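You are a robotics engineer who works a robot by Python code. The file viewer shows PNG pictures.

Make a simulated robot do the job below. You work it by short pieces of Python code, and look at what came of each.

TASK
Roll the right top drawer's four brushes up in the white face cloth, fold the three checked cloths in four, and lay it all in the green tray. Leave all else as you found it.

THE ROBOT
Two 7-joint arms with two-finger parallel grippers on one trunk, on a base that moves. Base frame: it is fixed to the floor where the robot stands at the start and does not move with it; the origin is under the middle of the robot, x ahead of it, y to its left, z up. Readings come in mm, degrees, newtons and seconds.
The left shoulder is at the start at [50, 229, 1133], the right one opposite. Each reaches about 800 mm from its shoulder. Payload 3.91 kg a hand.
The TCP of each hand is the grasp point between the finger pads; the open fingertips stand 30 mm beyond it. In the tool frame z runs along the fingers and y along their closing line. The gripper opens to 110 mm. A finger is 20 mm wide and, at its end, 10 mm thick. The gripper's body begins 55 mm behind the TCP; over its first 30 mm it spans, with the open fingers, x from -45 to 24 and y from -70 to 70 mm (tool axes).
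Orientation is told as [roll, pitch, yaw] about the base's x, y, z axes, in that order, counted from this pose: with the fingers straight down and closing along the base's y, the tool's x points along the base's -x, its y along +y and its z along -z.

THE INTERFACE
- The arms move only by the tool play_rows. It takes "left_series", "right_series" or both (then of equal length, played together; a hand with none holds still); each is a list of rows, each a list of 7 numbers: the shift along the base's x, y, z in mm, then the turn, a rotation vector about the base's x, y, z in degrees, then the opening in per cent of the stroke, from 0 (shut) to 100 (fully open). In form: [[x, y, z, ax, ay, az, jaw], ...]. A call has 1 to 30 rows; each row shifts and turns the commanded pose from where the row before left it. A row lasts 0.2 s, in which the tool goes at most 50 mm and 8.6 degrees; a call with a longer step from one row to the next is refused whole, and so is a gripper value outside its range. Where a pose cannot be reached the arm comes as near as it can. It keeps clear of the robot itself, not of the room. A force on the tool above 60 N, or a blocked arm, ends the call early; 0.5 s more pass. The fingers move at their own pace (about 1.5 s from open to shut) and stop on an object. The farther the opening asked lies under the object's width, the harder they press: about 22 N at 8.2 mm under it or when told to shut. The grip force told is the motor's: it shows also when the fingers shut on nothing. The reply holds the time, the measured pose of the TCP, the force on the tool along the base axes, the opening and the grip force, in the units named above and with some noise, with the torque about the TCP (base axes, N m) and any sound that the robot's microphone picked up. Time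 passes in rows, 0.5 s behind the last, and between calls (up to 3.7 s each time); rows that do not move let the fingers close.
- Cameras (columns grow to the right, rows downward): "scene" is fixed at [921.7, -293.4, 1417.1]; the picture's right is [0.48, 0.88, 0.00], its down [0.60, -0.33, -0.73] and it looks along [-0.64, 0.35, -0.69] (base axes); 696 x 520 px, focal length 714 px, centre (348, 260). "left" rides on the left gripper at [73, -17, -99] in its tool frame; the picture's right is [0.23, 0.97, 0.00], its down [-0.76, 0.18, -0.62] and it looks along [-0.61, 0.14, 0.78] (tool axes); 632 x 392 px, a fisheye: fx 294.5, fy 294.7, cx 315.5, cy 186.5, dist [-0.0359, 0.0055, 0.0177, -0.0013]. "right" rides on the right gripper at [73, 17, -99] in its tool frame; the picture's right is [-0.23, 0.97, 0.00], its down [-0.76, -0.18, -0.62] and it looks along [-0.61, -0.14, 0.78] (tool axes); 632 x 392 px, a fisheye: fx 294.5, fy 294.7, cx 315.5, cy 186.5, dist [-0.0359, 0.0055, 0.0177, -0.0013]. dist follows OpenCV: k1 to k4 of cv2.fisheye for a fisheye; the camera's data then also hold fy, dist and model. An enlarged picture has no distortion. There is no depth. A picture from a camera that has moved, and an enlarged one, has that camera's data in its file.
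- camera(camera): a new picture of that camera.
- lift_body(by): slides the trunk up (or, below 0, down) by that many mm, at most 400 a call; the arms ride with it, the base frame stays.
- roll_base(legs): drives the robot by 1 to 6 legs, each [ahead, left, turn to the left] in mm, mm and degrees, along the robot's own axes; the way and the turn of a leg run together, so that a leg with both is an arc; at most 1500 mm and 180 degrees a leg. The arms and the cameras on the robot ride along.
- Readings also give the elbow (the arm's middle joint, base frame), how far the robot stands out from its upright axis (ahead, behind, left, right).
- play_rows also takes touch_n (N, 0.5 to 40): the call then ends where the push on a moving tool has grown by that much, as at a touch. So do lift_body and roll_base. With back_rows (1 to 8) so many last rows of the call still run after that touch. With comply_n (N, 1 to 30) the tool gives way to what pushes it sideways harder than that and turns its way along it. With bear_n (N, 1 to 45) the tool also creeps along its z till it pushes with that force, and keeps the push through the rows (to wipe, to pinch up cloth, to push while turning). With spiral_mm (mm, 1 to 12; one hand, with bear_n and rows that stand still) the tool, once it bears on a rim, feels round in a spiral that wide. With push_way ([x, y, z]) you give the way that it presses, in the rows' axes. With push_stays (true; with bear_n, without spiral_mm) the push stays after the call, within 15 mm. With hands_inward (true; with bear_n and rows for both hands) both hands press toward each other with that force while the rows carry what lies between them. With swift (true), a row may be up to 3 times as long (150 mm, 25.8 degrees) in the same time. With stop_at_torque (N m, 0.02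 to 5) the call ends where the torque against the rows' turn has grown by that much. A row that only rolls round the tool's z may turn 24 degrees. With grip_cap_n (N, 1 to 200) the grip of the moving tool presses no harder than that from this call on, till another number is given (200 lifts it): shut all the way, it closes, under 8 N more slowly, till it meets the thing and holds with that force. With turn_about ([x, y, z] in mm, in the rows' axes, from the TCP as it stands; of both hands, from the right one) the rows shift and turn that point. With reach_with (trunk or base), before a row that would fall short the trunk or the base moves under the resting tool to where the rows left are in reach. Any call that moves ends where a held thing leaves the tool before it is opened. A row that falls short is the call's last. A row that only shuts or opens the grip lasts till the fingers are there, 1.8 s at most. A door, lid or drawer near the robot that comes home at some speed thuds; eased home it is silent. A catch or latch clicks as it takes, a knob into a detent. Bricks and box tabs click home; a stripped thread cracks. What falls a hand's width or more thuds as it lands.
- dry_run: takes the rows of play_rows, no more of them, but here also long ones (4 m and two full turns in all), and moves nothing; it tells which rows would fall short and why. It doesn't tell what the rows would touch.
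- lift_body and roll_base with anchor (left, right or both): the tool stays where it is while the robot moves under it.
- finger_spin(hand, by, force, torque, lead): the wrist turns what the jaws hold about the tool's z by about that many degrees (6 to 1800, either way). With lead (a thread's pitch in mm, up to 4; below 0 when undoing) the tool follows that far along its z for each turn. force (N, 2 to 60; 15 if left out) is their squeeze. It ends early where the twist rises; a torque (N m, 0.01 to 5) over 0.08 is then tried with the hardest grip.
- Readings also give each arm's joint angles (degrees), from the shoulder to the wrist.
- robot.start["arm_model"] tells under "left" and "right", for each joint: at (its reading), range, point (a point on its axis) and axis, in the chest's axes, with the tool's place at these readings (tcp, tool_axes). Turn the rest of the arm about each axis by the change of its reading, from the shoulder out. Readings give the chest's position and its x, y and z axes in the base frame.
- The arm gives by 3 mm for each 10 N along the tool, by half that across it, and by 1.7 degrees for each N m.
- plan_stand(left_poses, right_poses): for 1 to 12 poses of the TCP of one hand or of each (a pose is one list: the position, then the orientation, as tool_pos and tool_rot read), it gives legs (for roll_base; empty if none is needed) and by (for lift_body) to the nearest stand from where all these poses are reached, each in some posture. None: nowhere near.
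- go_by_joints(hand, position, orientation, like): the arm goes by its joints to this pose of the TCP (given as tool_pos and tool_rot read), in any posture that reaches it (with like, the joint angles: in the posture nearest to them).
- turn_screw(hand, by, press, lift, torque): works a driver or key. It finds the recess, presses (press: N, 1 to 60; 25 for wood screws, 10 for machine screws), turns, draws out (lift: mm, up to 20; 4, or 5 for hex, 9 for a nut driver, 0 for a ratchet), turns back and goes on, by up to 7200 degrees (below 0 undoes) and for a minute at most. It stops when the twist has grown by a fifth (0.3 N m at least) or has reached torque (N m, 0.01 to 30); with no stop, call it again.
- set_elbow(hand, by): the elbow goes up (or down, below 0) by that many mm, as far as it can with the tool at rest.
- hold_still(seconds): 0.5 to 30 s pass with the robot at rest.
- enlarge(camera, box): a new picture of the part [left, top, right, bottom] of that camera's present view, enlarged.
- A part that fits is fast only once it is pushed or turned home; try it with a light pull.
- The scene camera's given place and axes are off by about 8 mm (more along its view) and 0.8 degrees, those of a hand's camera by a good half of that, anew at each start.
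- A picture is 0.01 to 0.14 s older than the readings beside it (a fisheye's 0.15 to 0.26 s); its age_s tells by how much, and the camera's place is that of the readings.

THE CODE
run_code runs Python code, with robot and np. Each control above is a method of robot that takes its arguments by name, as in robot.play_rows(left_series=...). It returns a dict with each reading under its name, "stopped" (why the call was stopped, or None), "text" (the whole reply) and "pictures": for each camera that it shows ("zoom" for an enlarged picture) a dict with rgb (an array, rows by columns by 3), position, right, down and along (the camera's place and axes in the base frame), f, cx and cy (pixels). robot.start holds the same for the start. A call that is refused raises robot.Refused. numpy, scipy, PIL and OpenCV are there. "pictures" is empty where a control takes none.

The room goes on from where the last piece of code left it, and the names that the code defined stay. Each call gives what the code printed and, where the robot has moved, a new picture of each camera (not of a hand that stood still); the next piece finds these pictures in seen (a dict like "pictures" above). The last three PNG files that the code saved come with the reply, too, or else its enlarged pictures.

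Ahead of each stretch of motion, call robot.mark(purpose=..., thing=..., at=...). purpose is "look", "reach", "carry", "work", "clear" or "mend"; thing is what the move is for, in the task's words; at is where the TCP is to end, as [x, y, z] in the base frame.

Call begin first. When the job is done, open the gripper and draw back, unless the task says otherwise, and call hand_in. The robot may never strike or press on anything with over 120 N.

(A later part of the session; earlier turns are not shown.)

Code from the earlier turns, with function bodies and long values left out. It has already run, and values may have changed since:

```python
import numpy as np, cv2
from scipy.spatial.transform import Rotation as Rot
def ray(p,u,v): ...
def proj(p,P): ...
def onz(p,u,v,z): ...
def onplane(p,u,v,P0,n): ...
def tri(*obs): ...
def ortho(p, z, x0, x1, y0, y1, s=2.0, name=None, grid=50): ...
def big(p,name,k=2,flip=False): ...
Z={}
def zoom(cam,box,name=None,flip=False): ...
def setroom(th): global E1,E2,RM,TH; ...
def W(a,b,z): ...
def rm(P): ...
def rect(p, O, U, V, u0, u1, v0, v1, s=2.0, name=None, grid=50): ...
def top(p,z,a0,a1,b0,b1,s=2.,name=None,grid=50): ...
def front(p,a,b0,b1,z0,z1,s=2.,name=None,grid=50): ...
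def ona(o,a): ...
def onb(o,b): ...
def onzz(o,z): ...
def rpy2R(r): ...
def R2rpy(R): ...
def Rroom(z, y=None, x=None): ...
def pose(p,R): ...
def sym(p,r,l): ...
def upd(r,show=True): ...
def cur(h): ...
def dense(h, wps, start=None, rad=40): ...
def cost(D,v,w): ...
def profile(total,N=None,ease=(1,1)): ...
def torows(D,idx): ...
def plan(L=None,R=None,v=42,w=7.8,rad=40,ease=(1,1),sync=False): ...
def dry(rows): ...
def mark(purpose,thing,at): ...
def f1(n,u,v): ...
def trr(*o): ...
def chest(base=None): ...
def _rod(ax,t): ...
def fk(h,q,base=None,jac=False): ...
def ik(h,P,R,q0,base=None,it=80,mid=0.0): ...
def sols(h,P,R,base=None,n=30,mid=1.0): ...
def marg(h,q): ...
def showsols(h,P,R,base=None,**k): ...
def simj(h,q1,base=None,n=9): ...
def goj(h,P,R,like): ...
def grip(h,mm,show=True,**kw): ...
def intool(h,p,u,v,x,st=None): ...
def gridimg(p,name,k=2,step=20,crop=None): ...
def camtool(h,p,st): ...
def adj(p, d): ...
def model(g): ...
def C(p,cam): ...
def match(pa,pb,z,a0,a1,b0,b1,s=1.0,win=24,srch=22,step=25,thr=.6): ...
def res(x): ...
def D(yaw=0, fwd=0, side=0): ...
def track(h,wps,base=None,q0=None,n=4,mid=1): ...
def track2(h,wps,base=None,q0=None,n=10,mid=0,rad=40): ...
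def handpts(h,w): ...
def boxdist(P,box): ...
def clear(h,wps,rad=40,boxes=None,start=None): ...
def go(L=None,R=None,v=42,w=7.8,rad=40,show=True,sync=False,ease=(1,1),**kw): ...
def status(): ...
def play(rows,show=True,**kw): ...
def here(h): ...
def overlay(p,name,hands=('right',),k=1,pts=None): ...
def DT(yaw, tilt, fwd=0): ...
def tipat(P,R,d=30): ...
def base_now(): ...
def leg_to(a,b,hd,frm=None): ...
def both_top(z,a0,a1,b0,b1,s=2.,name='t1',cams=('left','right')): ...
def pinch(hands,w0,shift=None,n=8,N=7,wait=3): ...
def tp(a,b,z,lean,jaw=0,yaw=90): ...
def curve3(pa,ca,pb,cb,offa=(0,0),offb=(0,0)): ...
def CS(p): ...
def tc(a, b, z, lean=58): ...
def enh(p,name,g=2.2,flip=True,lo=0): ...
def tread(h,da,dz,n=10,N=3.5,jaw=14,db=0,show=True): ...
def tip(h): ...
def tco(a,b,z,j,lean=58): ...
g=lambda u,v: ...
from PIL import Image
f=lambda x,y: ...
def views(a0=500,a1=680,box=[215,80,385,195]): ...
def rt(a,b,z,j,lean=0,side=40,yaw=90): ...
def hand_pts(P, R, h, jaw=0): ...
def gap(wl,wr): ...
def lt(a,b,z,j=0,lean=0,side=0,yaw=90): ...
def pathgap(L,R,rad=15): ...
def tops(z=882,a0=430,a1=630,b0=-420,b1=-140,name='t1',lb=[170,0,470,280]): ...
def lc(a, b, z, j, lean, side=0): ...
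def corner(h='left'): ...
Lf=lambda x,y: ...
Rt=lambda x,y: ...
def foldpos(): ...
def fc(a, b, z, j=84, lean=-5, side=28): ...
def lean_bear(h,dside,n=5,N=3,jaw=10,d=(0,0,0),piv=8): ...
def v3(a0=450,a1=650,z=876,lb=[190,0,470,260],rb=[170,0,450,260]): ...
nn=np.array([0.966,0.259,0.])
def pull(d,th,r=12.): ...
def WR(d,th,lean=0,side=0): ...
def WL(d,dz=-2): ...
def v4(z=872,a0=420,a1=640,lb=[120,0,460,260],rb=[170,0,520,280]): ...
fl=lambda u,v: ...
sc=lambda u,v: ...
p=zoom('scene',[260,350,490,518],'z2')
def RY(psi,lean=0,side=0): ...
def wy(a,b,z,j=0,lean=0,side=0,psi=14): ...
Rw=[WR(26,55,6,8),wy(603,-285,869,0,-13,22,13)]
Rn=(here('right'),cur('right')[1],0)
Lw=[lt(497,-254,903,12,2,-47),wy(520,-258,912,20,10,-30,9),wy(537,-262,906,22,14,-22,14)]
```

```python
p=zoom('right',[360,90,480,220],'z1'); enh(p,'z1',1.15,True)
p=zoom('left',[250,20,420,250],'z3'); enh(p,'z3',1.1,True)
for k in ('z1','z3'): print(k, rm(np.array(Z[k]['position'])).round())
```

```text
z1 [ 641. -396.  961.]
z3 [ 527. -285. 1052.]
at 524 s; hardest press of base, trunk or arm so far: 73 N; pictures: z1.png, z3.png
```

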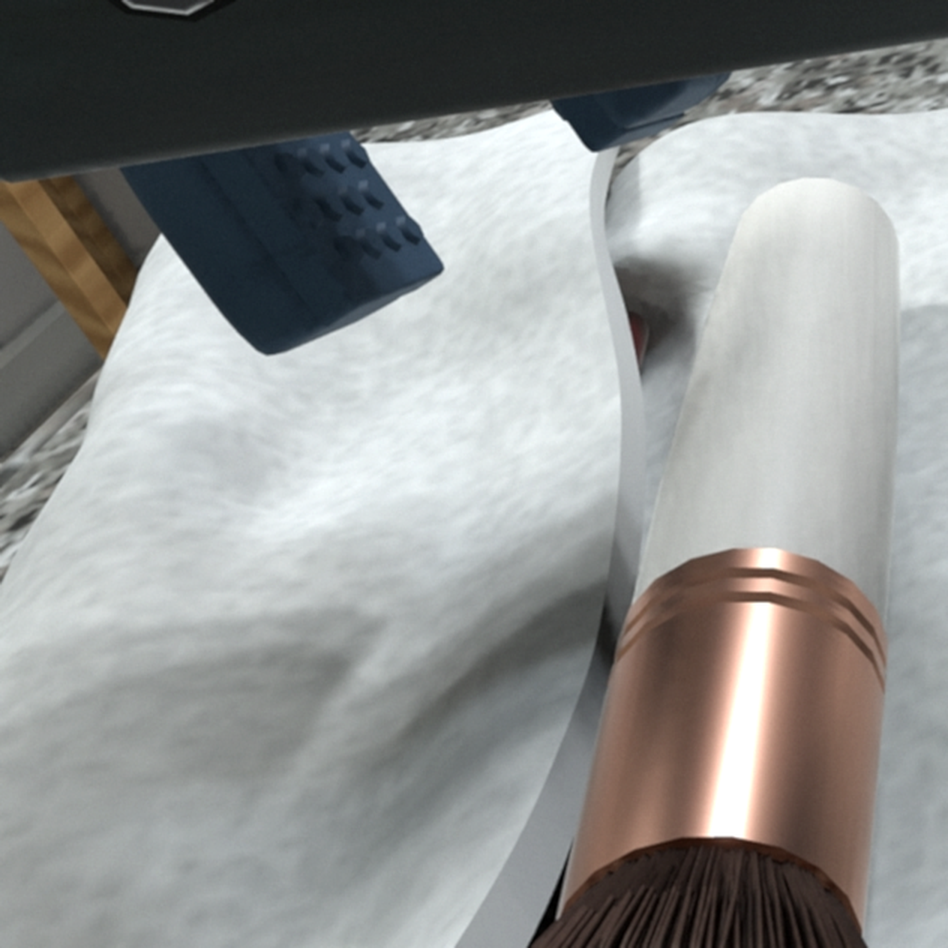

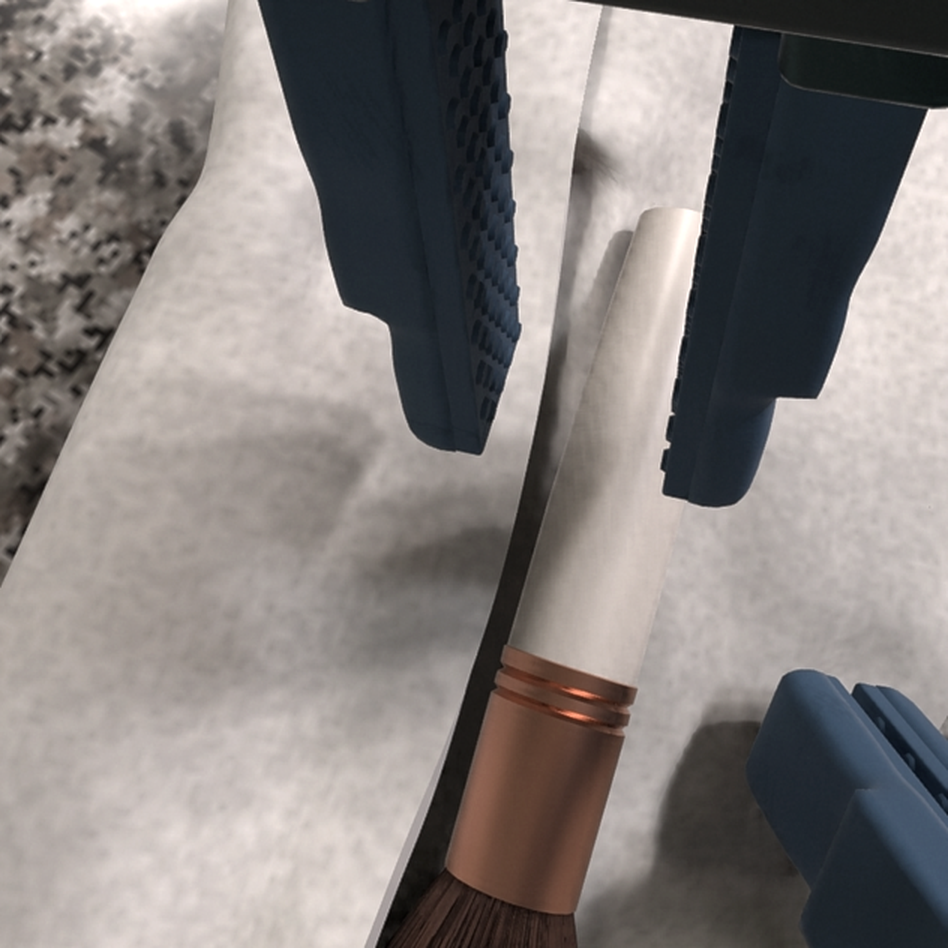

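```python
Rr=C(Z['z1'],'right'); Ll=C(Z['z3'],'left')
cr=[fl(*x) for x in [(598,152),(590,220),(605,290),(620,390),(618,500),(605,610),(575,710),(530,810),(470,920),(455,948)]]
cl=[fl(*x) for x in [(590,80),(572,180),(556,290),(540,400),(520,500),(495,600),(460,710),(415,810)]]
for o in curve3(Ll,cl,Rr,cr): print(o)
print('ferrule ring',trr((Ll,*fl(570,665)),(Rr,*fl(750,552))))
print('red end',trr((Ll,*fl(578,150)),(Rr,*fl(640,320))))
for uv in [(505,645),(638,688),(640,210)]: print(onzz((Ll,*fl(*uv)),873.5).round(1))
for uv in [(228,10),(205,170),(150,270),(75,430),(5,580)]: print('near',onzz((Ll,*fl(*uv)),875).round(1))
```

```text
(array([ 509.4, -209.3,  879. ]), np.float64(0.12))
(array([ 516.2, -225.5,  876.9]), np.float64(0.0))
(array([ 524. , -242.3,  874. ]), np.float64(0.11))
(array([ 531.4, -259.2,  873.4]), np.float64(0.0))
(array([ 537.1, -274.2,  873.2]), np.float64(0.05))
(array([ 541.8, -288.9,  873.8]), np.float64(0.11))
(array([ 545.5, -304.5,  875.6]), np.float64(0.14))
(array([ 547. , -318.8,  877. ]), np.float64(0.03))
ferrule ring (array([ 557.4, -289.1,  879.8]), [2.4, 2.4])
red end (array([ 512.7, -216.3,  863.8]), [1.3, 1.3])
[ 546.6 -293.6  873.5]
[ 567.7 -288.4  873.5]
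[ 528.8 -222.2  873.5]
near [ 451.6 -232.4  875. ]
near [ 465.3 -257.4  875. ]
near [ 468.2 -275.4  875. ]
near [ 474.1 -301.1  875. ]
near [ 479.2 -323.3  875. ]
at 524 s; hardest press of base, trunk or arm so far: 73 N; pictures: none, as the robot has not moved
```

```python
def UV(u,b): return (u-0.259*b)/0.966
for rl,rs,rz in ((-13,22,869),(-18,32,873),(-20,40,878)):
    Rn=wy(603,-285,rz,0,rl,rs,13); Q,E=track2('right',[Rn])
    print(rl,rs,np.abs(E).max().round(1),Q[-1].round(),[[gap(wy(UV(418,-268),-268,z,34,ll,sl,15),Rn) for z in (881,895)] for ll,sl in ((-12,0),(-12,-6),(-8,-6),(-12,-10))])
Q,E=track2('left',[wy(UV(418,-268),-268,881,34,-12,-5,15)]); print(Q[-1].round(),np.abs(E).max())
```

```text
-13 22 0.2 [  82.    8. -106.   42.  123.  -79.  -77.] [[2.9, 0.7], [1.5, 0.3], [4.6, 8.9], [2.3, 3.4]]
-18 32 0.2 [  78.    2. -101.   22.  129.  -90.  -91.] [[4.6, 7.2], [4.6, 10.1], [13.0, 18.0], [7.7, 11.9]]
-20 40 6.6 [  75.   -7.  -98.    3.  132. -100. -104.] [[4.3, 10.7], [7.4, 14.5], [15.8, 22.5], [11.8, 19.7]]
[  93.    9. -115.   80.  -68.   64.  -13.] 0.006226513775517008
at 524 s; hardest press of base, trunk or arm so far: 73 N; pictures: none, as the robot has not moved
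```

```python
mark('clear','face cloth tail',(625,-410,945))
r=play({'right_series':[[0,0,0,0,0,0,14/1.1]]},show=False)
Rw=[wy(607,-290,890,18,-12,24,13),wy(612,-345,925,20,-3,27,13),wy(610,-375,925,20,0,28,13)]
r=go(R=Rw,v=25,rad=12,show=False)
Rn=(here('right'),cur('right')[1],20)
Lw=[wy(UV(425,-272),-272,908,34,0,-8,15),wy(UV(418.5,-276),-276,896,37,-11,0,15)]
print([gap(w,Rn) for w in Lw])
mark('reach','face cloth inner edge',Lw[-1][0])
r=go(L=Lw,v=18,rad=8)
print(tip('right'),tip('left'))
v4(lb=[170,0,470,260],rb=[230,0,520,240],z=877)
```

```text
[44.5, 22.8]
t=528.5
 left: [ 512.9 -274.4  925.5] z[-0.18 -0.05 -0.98] y[-0.95 -0.25  0.19] F[-0.6  0.2  0.4] w=37.2 g=0.1 q=[94, 5, -114, 76, -68, 70, -11] elb=[ 425.  -11. 1218.]
 right: [ 613.2 -388.8  950.9] z[-0.11  0.46 -0.88] y[-0.98 -0.22  0.  ] F[0.4 0.2 0. ] w=18.4 g=0.0 q=[87, 33, -102, 69, 121, -68, -76] elb=[ 385. -631. 1186.]
 chest [  65. -248. 1203.] hd 0.1
[ 609.9 -375.   924.4] [ 507.4 -276.   896.1]
at 529 s; hardest press of base, trunk or arm so far: 73 N; pictures: scene, right, left, t1.png, z1.png, z3.png
```

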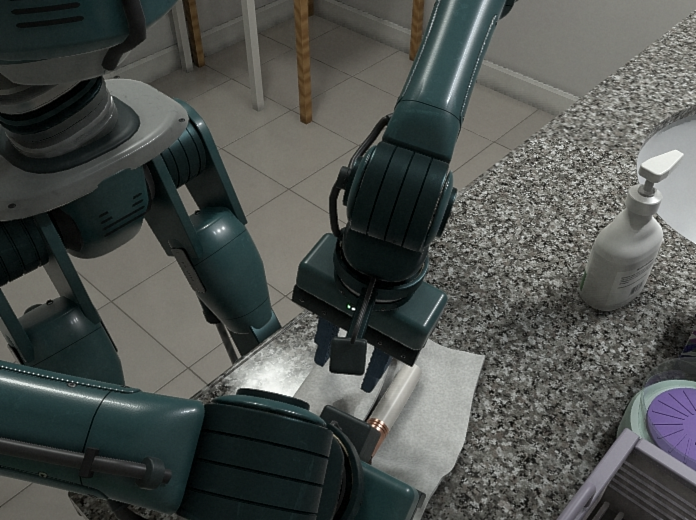

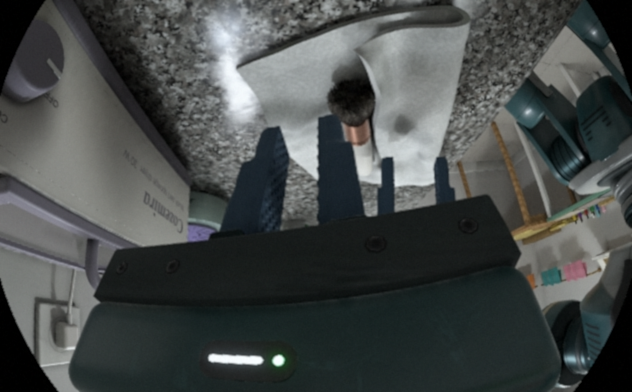

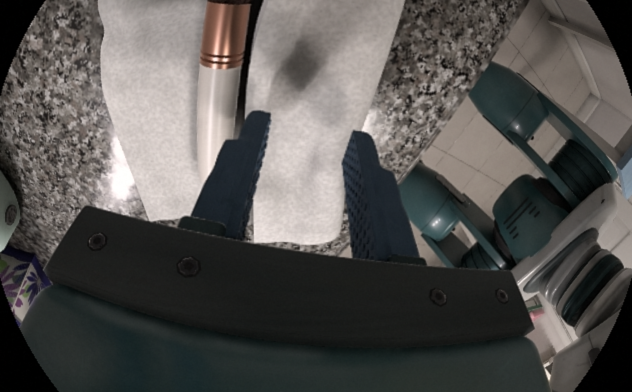

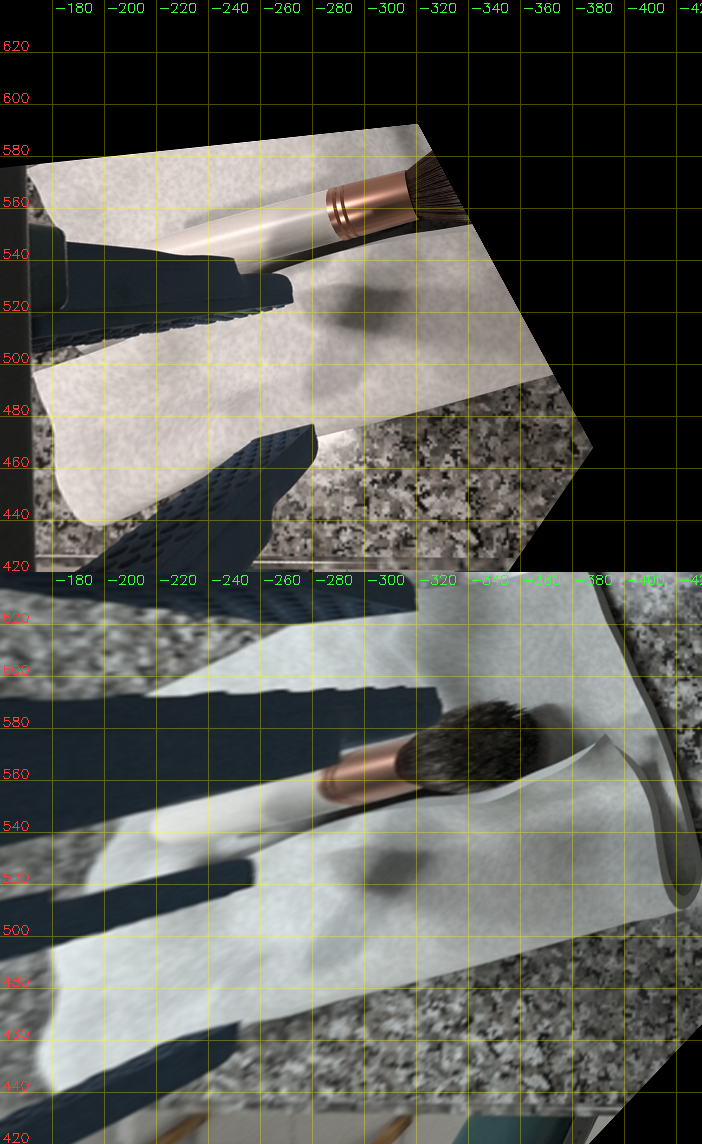

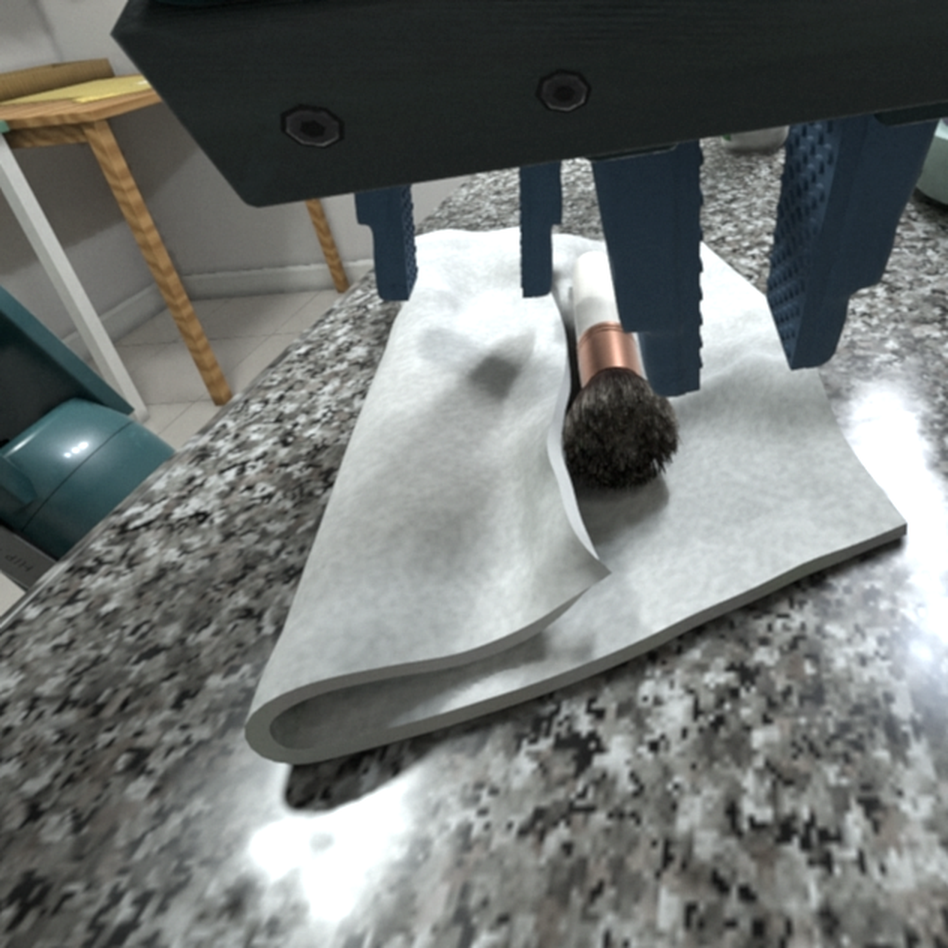

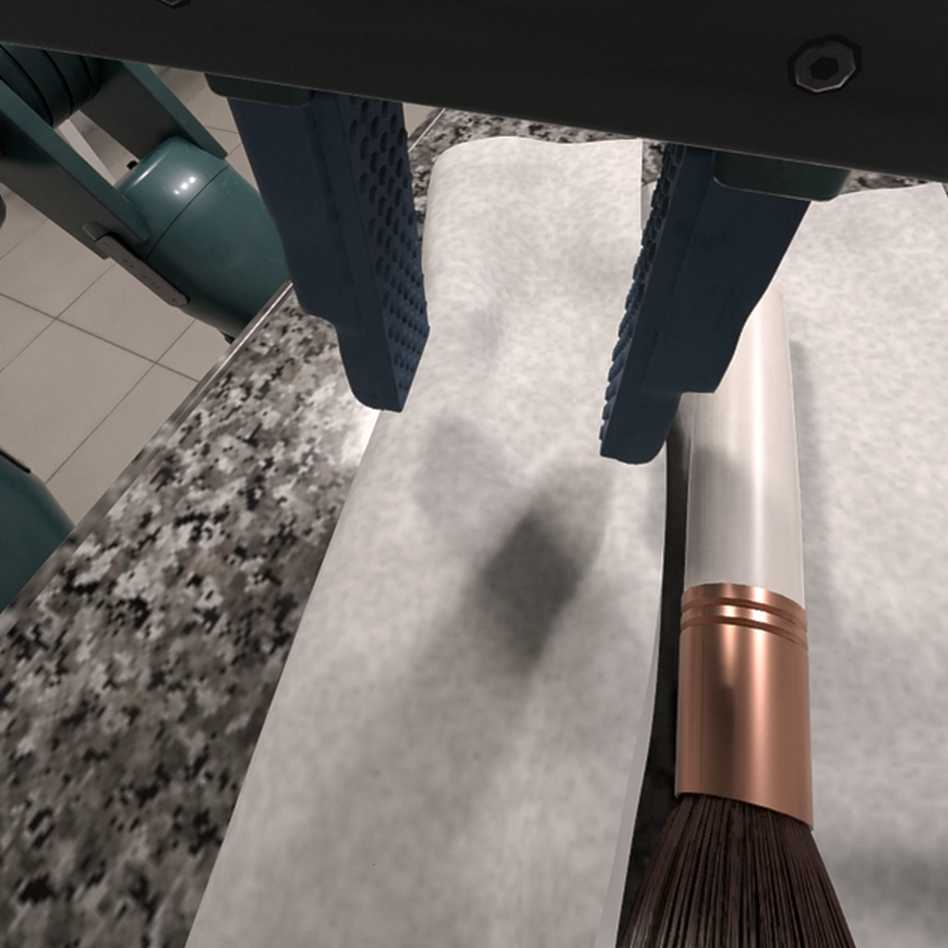

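```python
mark('reach','face cloth inner edge',(513,-274,910))
r=play({'left_series':[[0,0,-8,0,0,0,37/1.1]]},show=False)
r=play({'left_series':[[0,0,-3,0,0,0,37/1.1]]*5},touch_n=3)
print(tip('left'))
enh(zoom('right',[330,70,490,230],'z1'),'z1',1.2,True)
enh(zoom('left',[200,30,420,230],'z3'),'z3',1.1,True)
```

```text
t=530.8 STOP: stopped in row 5 (left hand): the force on the tool changed by as much as was asked; the commanded pose now lies on the row's line, as far along as the tool got
 left: [ 513.2 -274.1  906.1] z[-0.18 -0.05 -0.98] y[-0.95 -0.25  0.19] F[-0.8  0.3  2.5] w=36.4 g=0.2 q=[92, 4, -115, 74, -69, 69, -12] elb=[ 425.  -14. 1206.]
 right: [ 613.  -388.7  950.9] z[-0.11  0.46 -0.88] y[-0.98 -0.22  0.  ] F[0.2 0.3 0.2] w=18.4 g=0.1 q=[87, 33, -102, 69, 121, -68, -76] elb=[ 385. -631. 1186.]
 chest [  65. -248. 1203.] hd 0.1
[ 507.7 -275.7  876.7]
at 531 s; hardest press of base, trunk or arm so far: 73 N; pictures: scene, left, z1.png, z3.png
```

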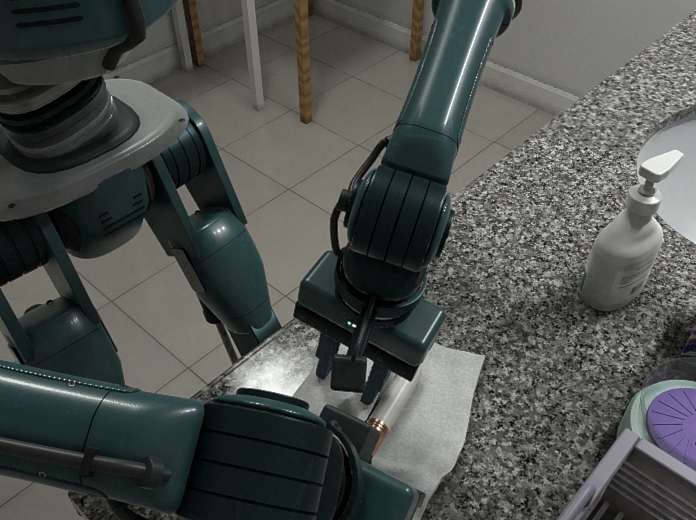

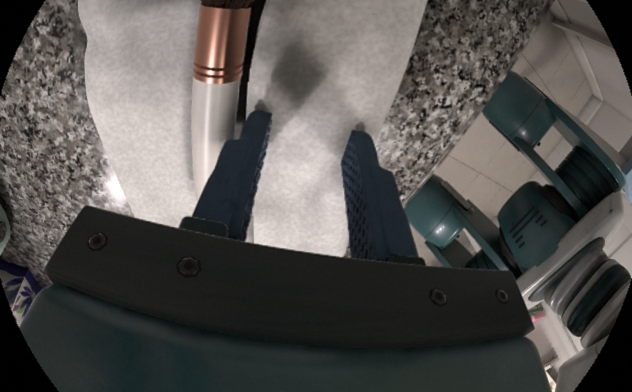

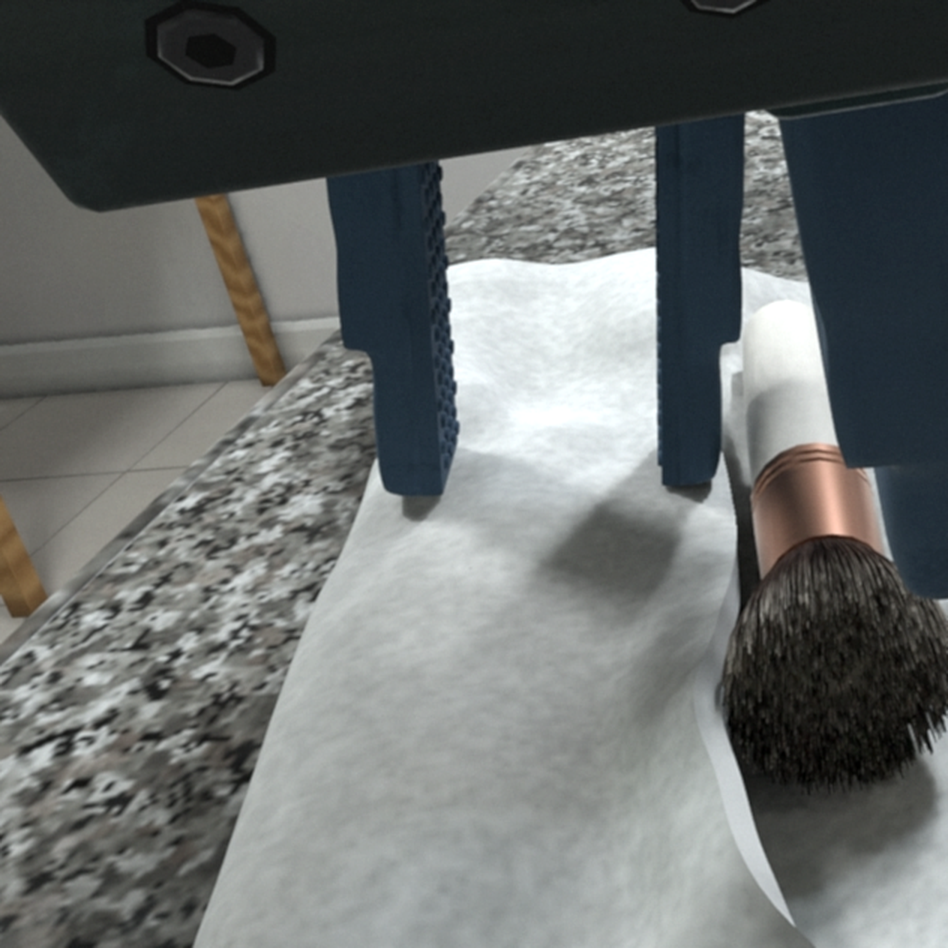

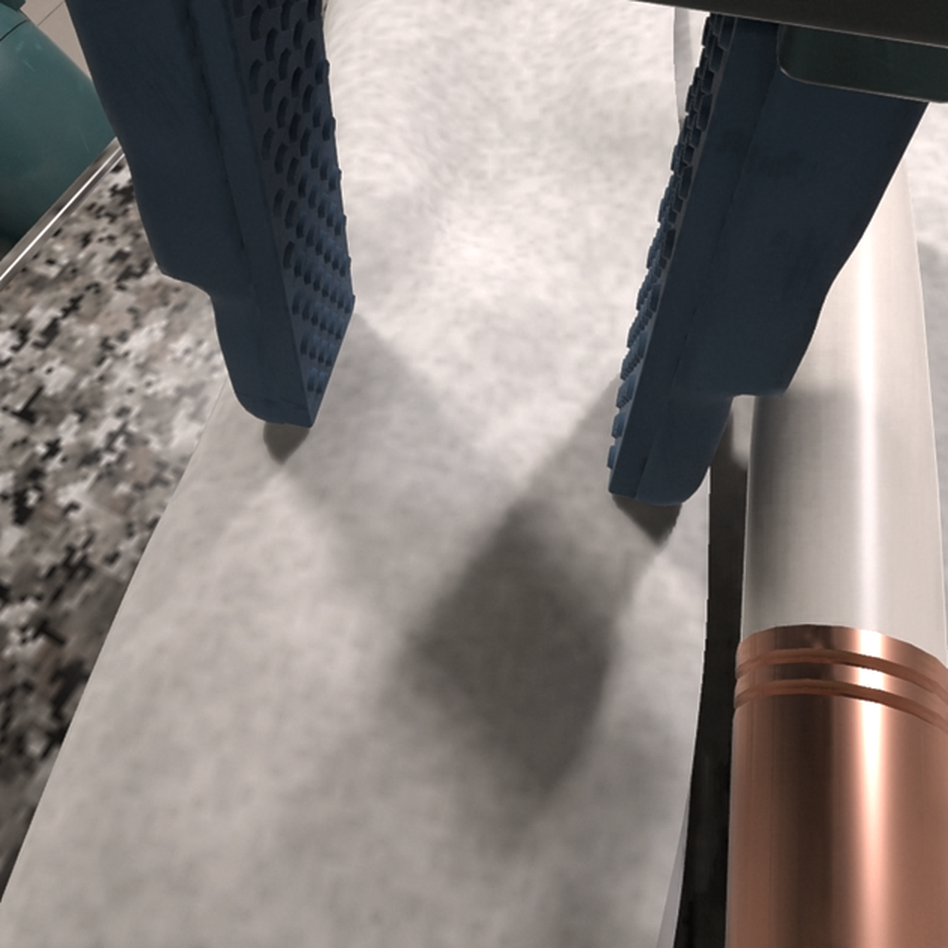

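```python
r=pinch(['left'],37,shift=None,n=11,N=5.5,wait=2)
print(tip('left'))
enh(zoom('right',[330,70,490,230],'z1'),'z1',1.2,True)
enh(zoom('left',[200,30,420,230],'z3'),'z3',1.1,True)
```

```text
t=540.1
 left: [ 513.1 -274.7  906.9] z[-0.19 -0.05 -0.98] y[-0.95 -0.25  0.19] F[-0.9  0.8  5.7] w=8.8 g=8.7 q=[92, 4, -114, 74, -69, 69, -12] elb=[ 425.  -16. 1206.]
 right: [ 612.9 -388.7  951.2] z[-0.11  0.46 -0.88] y[-0.97 -0.22  0.  ] F[0.3 0.1 0.1] w=18.4 g=0.0 q=[87, 33, -102, 69, 121, -68, -76] elb=[ 385. -631. 1186.]
 chest [  65. -248. 1203.] hd 0.1
[ 507.4 -276.1  877.5]
at 540 s; hardest press of base, trunk or arm so far: 73 N; pictures: scene, left, z1.png, z3.png
```

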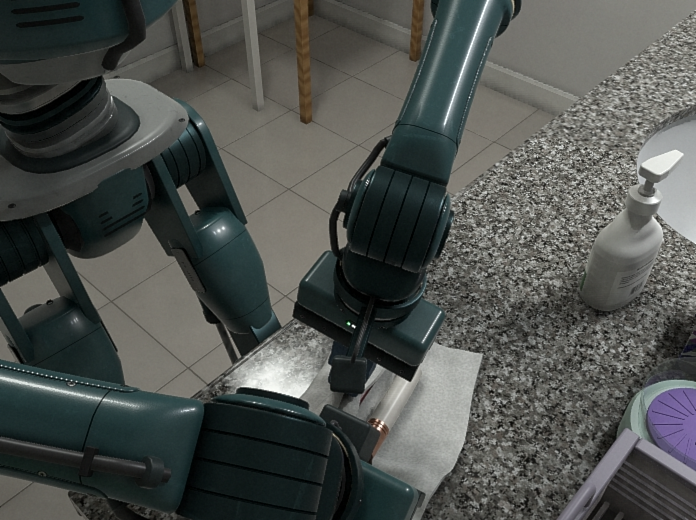

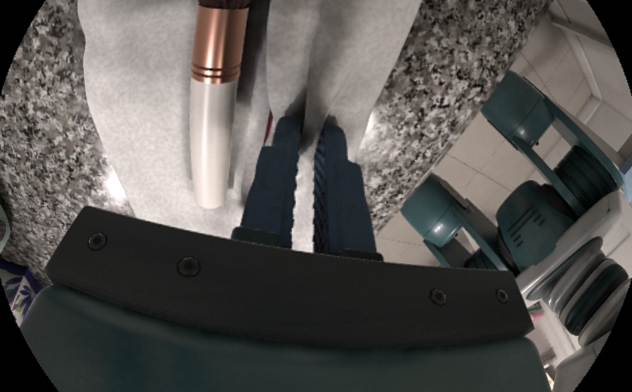

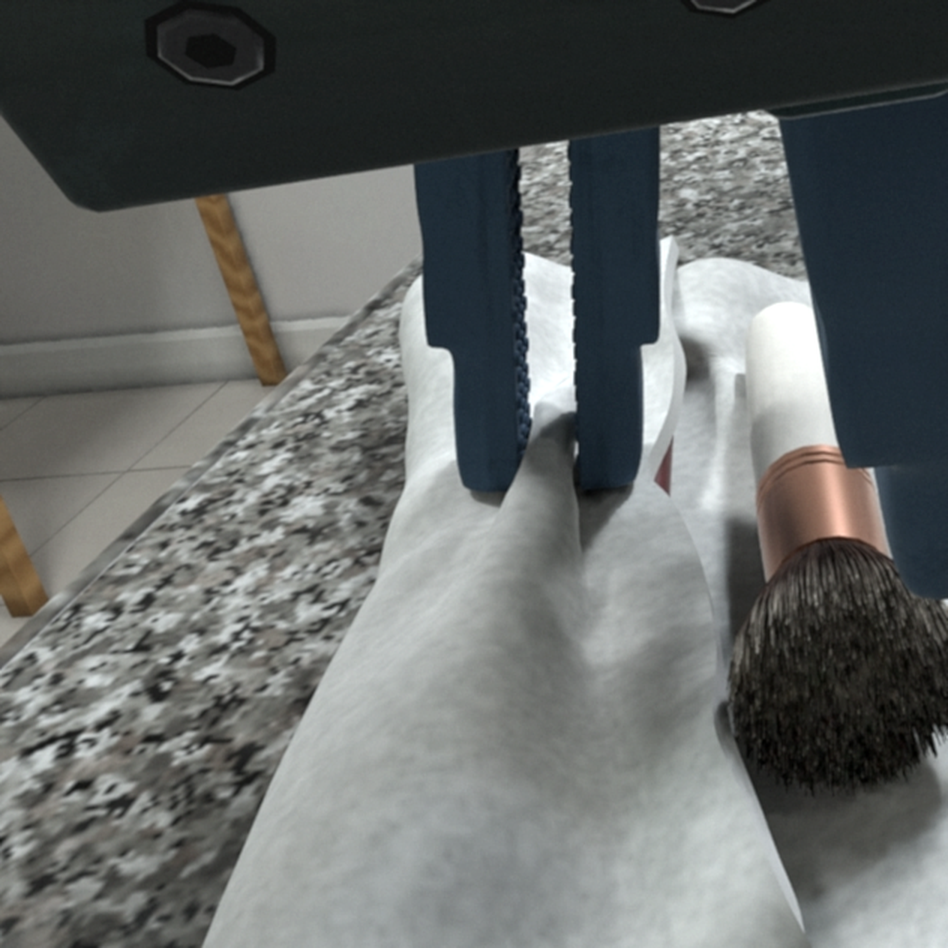

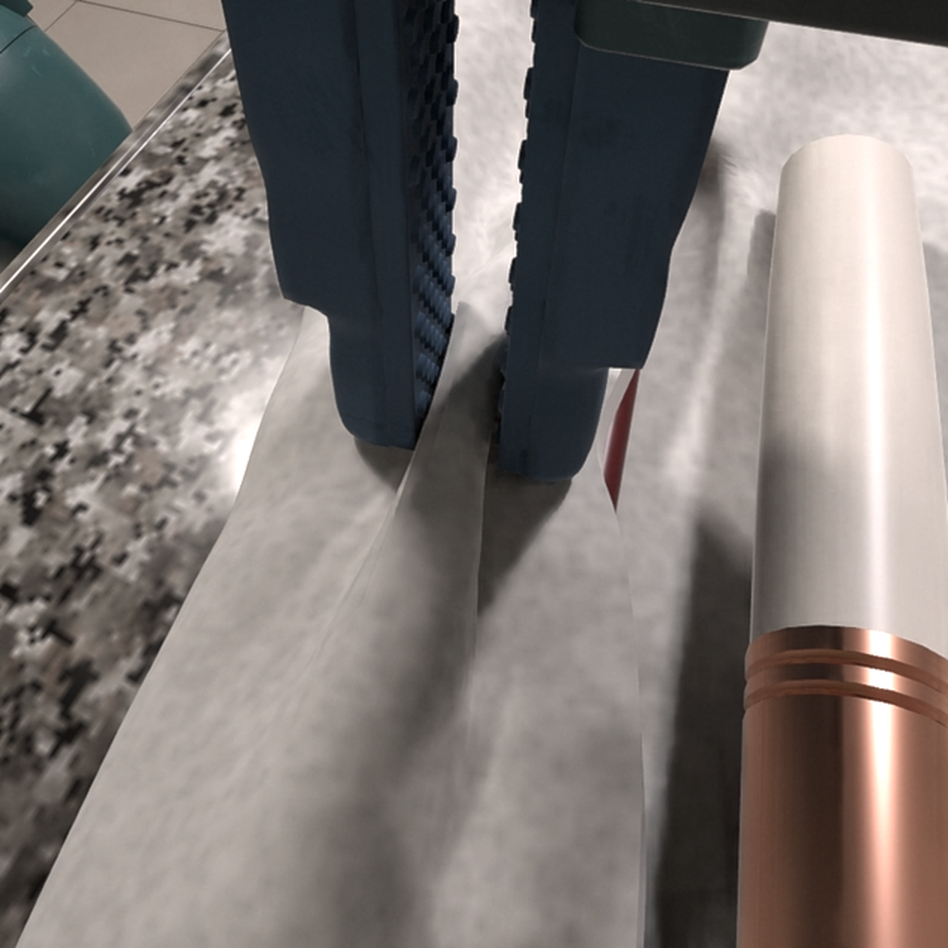

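```python
Lw=[wy(UV(418,-276),-276,886,0,-8,0,15),wy(UV(408,-279),-279,905,0,12,0,15)]
mark('work','face cloth inner edge',Lw[-1][0])
r=play({'left_series':[[0,0,0,0,0,0,0]]*2},show=False)
r=go(L=Lw,v=9,rad=5)
print(tip('left'))
enh(zoom('right',[300,20,500,220],'z1'),'z1',1.2,True)
enh(zoom('left',[180,10,440,250],'z3'),'z3',1.1,True)
```

```text
t=542.3
 left: [ 491.4 -279.8  932.3] z[ 0.21  0.05 -0.98] y[-0.94 -0.25 -0.21] F[-0.7  0.1  0.1] w=8.8 g=9.1 q=[105, 0, -122, 95, -89, 61, 18] elb=[ 417.  -35. 1273.]
 right: [ 613.2 -388.7  950.9] z[-0.11  0.46 -0.88] y[-0.98 -0.22  0.  ] F[0.3 0.1 0. ] w=18.4 g=0.1 q=[87, 33, -102, 69, 121, -68, -76] elb=[ 385. -631. 1186.]
 chest [  65. -248. 1203.] hd 0.1
[ 497.6 -278.2  903. ]
at 542 s; hardest press of base, trunk or arm so far: 73 N; pictures: scene, left, z1.png, z3.png
```

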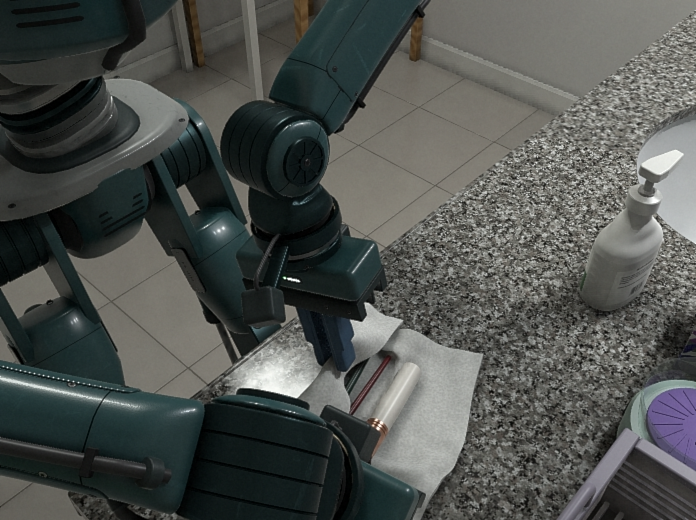

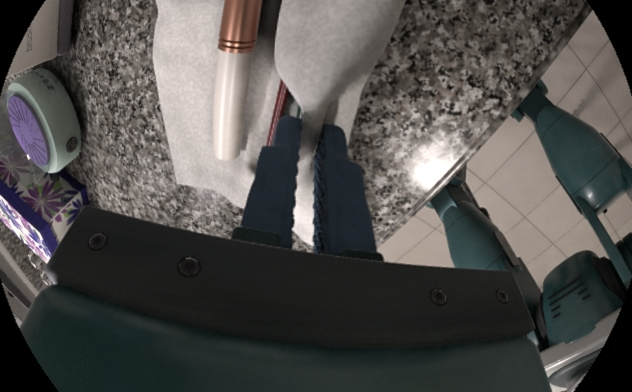

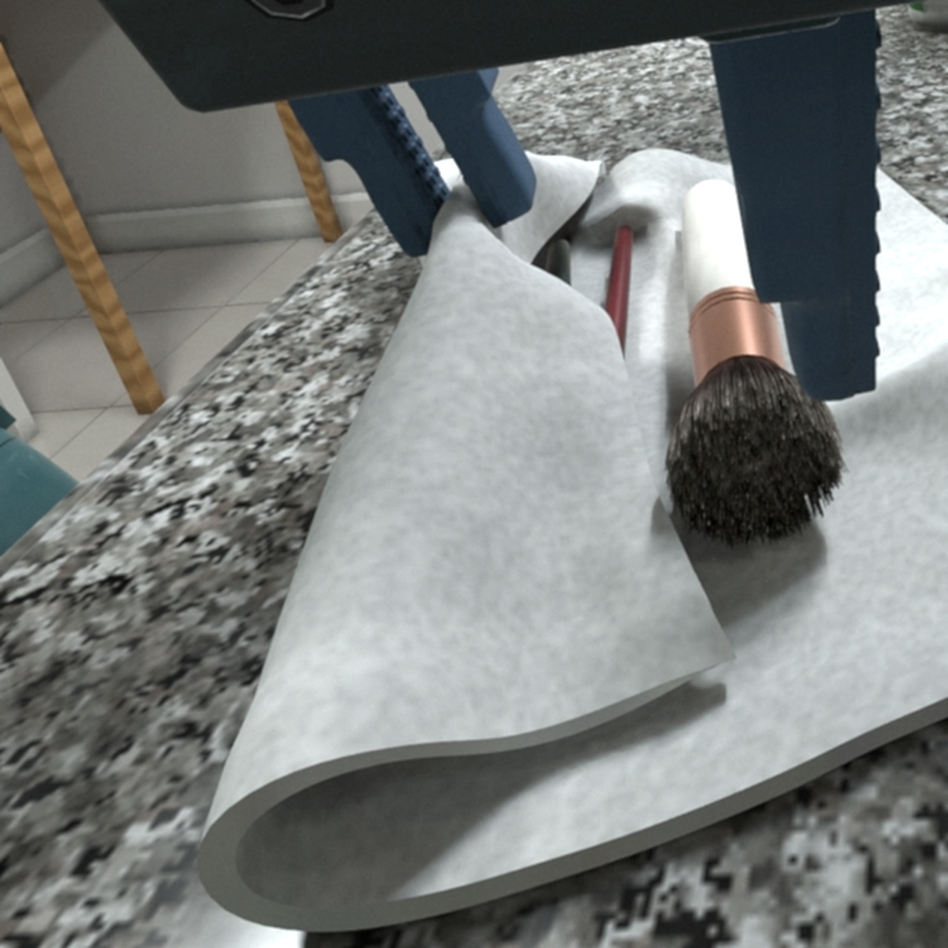

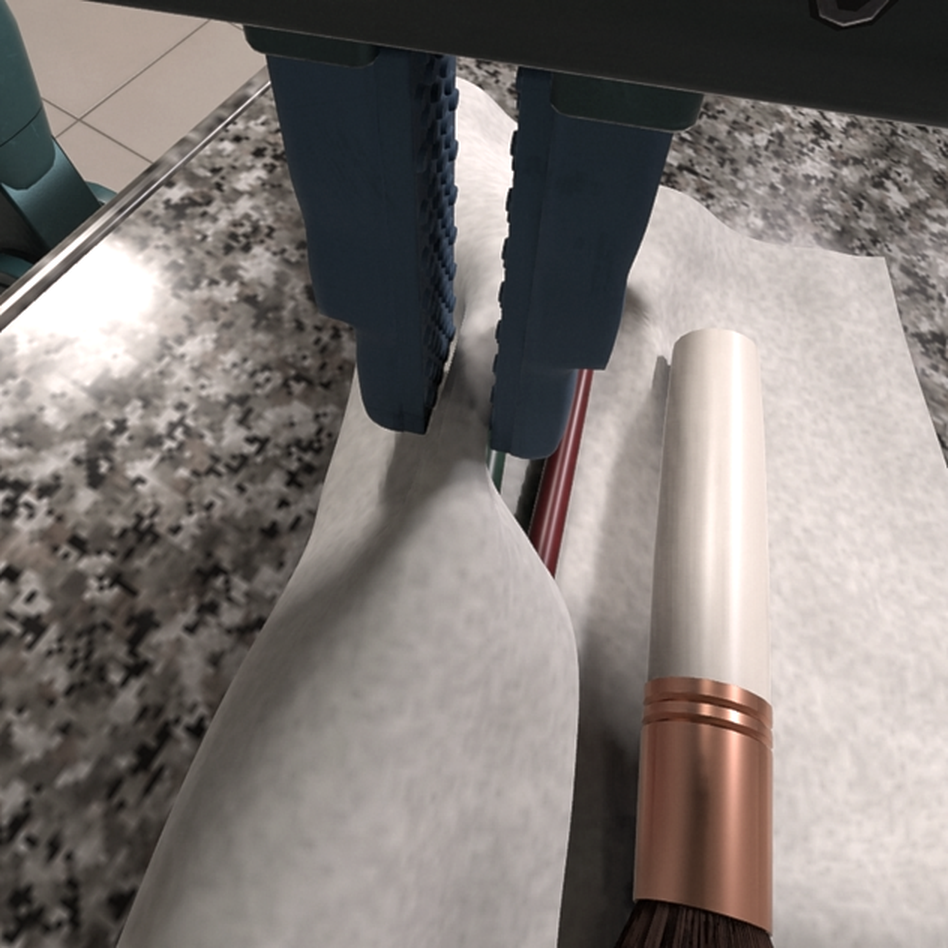

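```python
Lw=[wy(UV(412,-281),-281,918,0,22,-8,15),wy(UV(424,-280),-280,927,0,25,-12,15)]
Rn=(here('right'),cur('right')[1],20); print([gap(w,Rn) for w in Lw])
mark('work','face cloth inner edge',Lw[-1][0])
r=go(L=Lw,v=7,rad=5)
print(tip('left'))
enh(zoom('right',[280,0,500,220],'z1'),'z1',1.2,True)
enh(zoom('left',[150,0,440,250],'z3'),'z3',1.1,True)
enh(zoom('scene',[270,290,500,462],'z2'),'z2',1.2,False)
```

```text
[55.8, 64.6]
t=543.9
 left: [ 499.8 -278.5  953.3] z[ 0.46 -0.07 -0.89] y[-0.85 -0.32 -0.41] F[-1.   0.1  0.2] w=8.8 g=8.7 q=[111, 2, -125, 107, -111, 55, 42] elb=[ 409.  -23. 1301.]
 right: [ 613.1 -388.7  950.8] z[-0.11  0.46 -0.88] y[-0.98 -0.22  0.  ] F[0.2 0.  0.1] w=18.4 g=0.0 q=[87, 33, -102, 69, 121, -68, -76] elb=[ 385. -631. 1186.]
 chest [  65. -248. 1202.] hd 0.1
[ 513.6 -280.7  926.7]
at 544 s; hardest press of base, trunk or arm so far: 73 N; pictures: scene, left, z1.png, z3.png, z2.png
```

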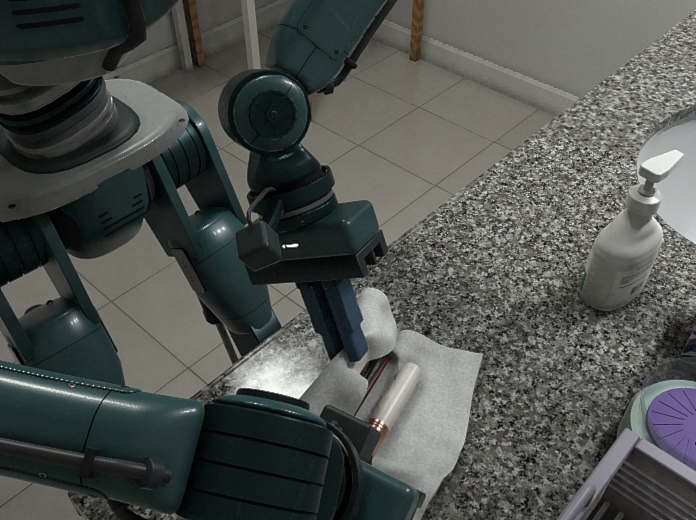

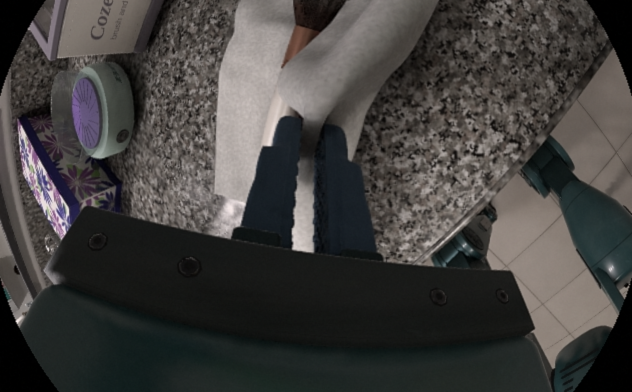

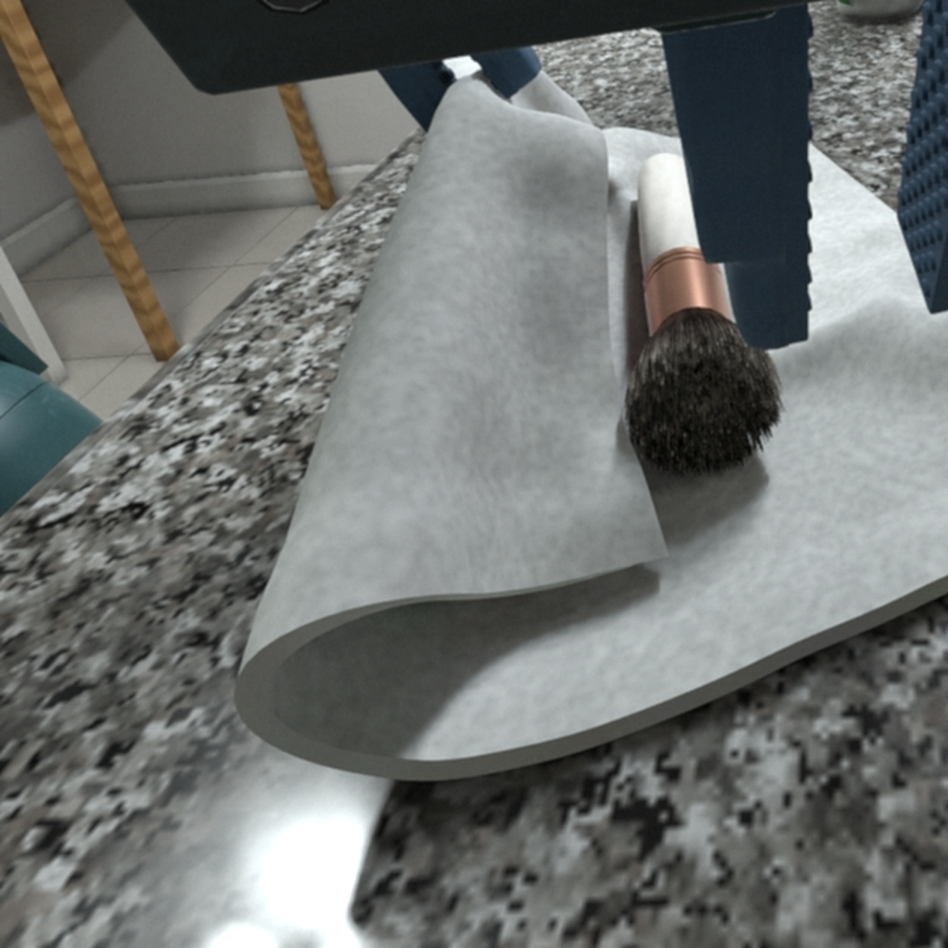

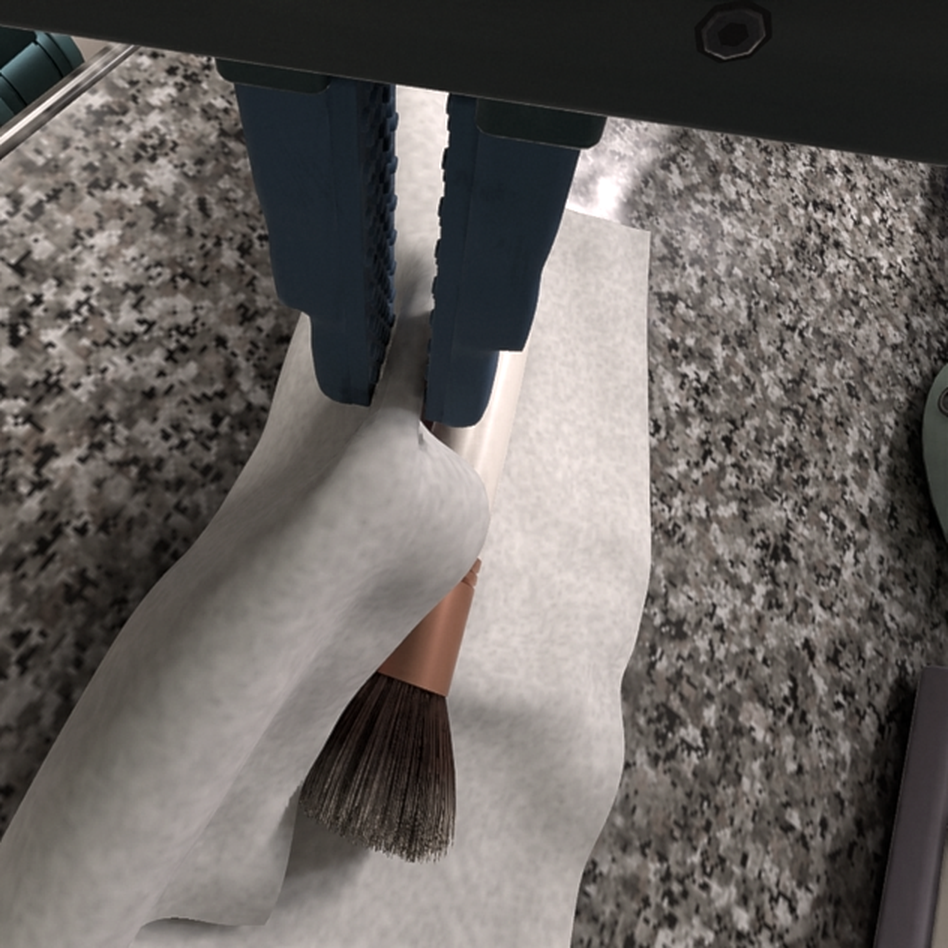

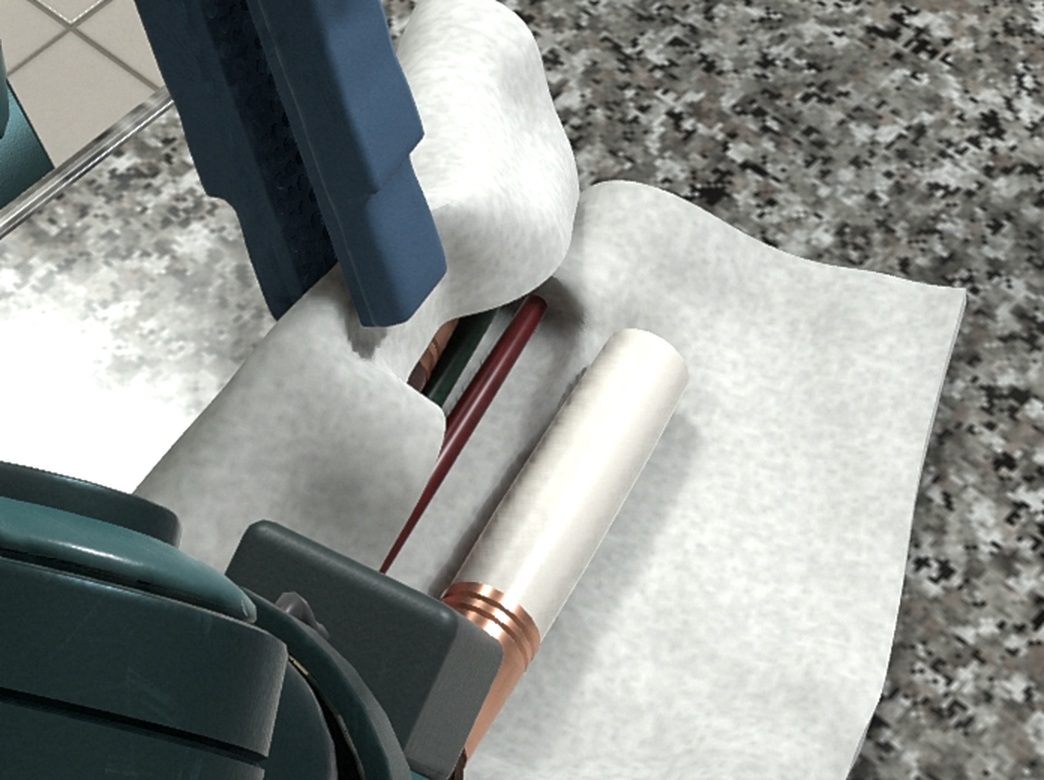

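```python
Rr=C(Z['z1'],'right'); Ll=C(Z['z3'],'left'); S=CS(Z['z2'])
cr=[fl(*x) for x in [(603,128),(608,200),(607,280),(612,360),(625,425),(648,490),(668,555)]]
cl=[fl(*x) for x in [(490,515),(468,568),(425,620),(380,675),(335,730),(305,790),(288,870),(268,925)]]
for o in curve3(Ll,cl,Rr,cr): print(o, round(o[0]@nn))
print('corner',trr((Ll,*fl(268,925)),(Rr,*fl(668,555))))
for nm,uv,z in (('red',(538,305),867),('red',(455,440),867),('green',(480,322),867),('green',(432,398),867),('pink',(432,352),874),('white',(650,365),874),('white',(493,612),874),('tail',(965,292),863),('tail',(905,560),863),('tail',(880,700),863)):
    p=onzz((S,*sc(*uv)),z); print(nm,p.round(),round(p@nn))
```

```text
(array([ 545.4, -289.7,  917.1]), np.float64(0.13)) 452
(array([ 547.7, -300. ,  914.4]), np.float64(0.1)) 451
(array([ 549.1, -311.3,  904.6]), np.float64(0.14)) 450
(array([ 550.2, -323.9,  895. ]), np.float64(0.03)) 448
(array([ 552.1, -337. ,  883. ]), np.float64(0.13)) 446
(array([ 556.5, -349.7,  873.7]), np.float64(0.01)) 447
(array([ 563.1, -363.2,  870.1]), np.float64(0.02)) 450
(array([ 568. , -373.9,  863.3]), np.float64(0.32)) 452
corner (array([ 568. , -373.9,  863.3]), [0.2, 0.2])
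red [ 514. -226.  867.] 438
red [ 525. -264.  867.] 438
green [ 508. -238.  867.] 429
green [ 514. -260.  867.] 429
pink [ 509. -255.  874.] 426
white [ 545. -226.  874.] 468
white [ 560. -294.  874.] 465
tail [ 579. -157.  863.] 518
tail [ 610. -222.  863.] 531
tail [ 625. -252.  863.] 538
at 544 s; hardest press of base, trunk or arm so far: 73 N; pictures: none, as the robot has not moved
```

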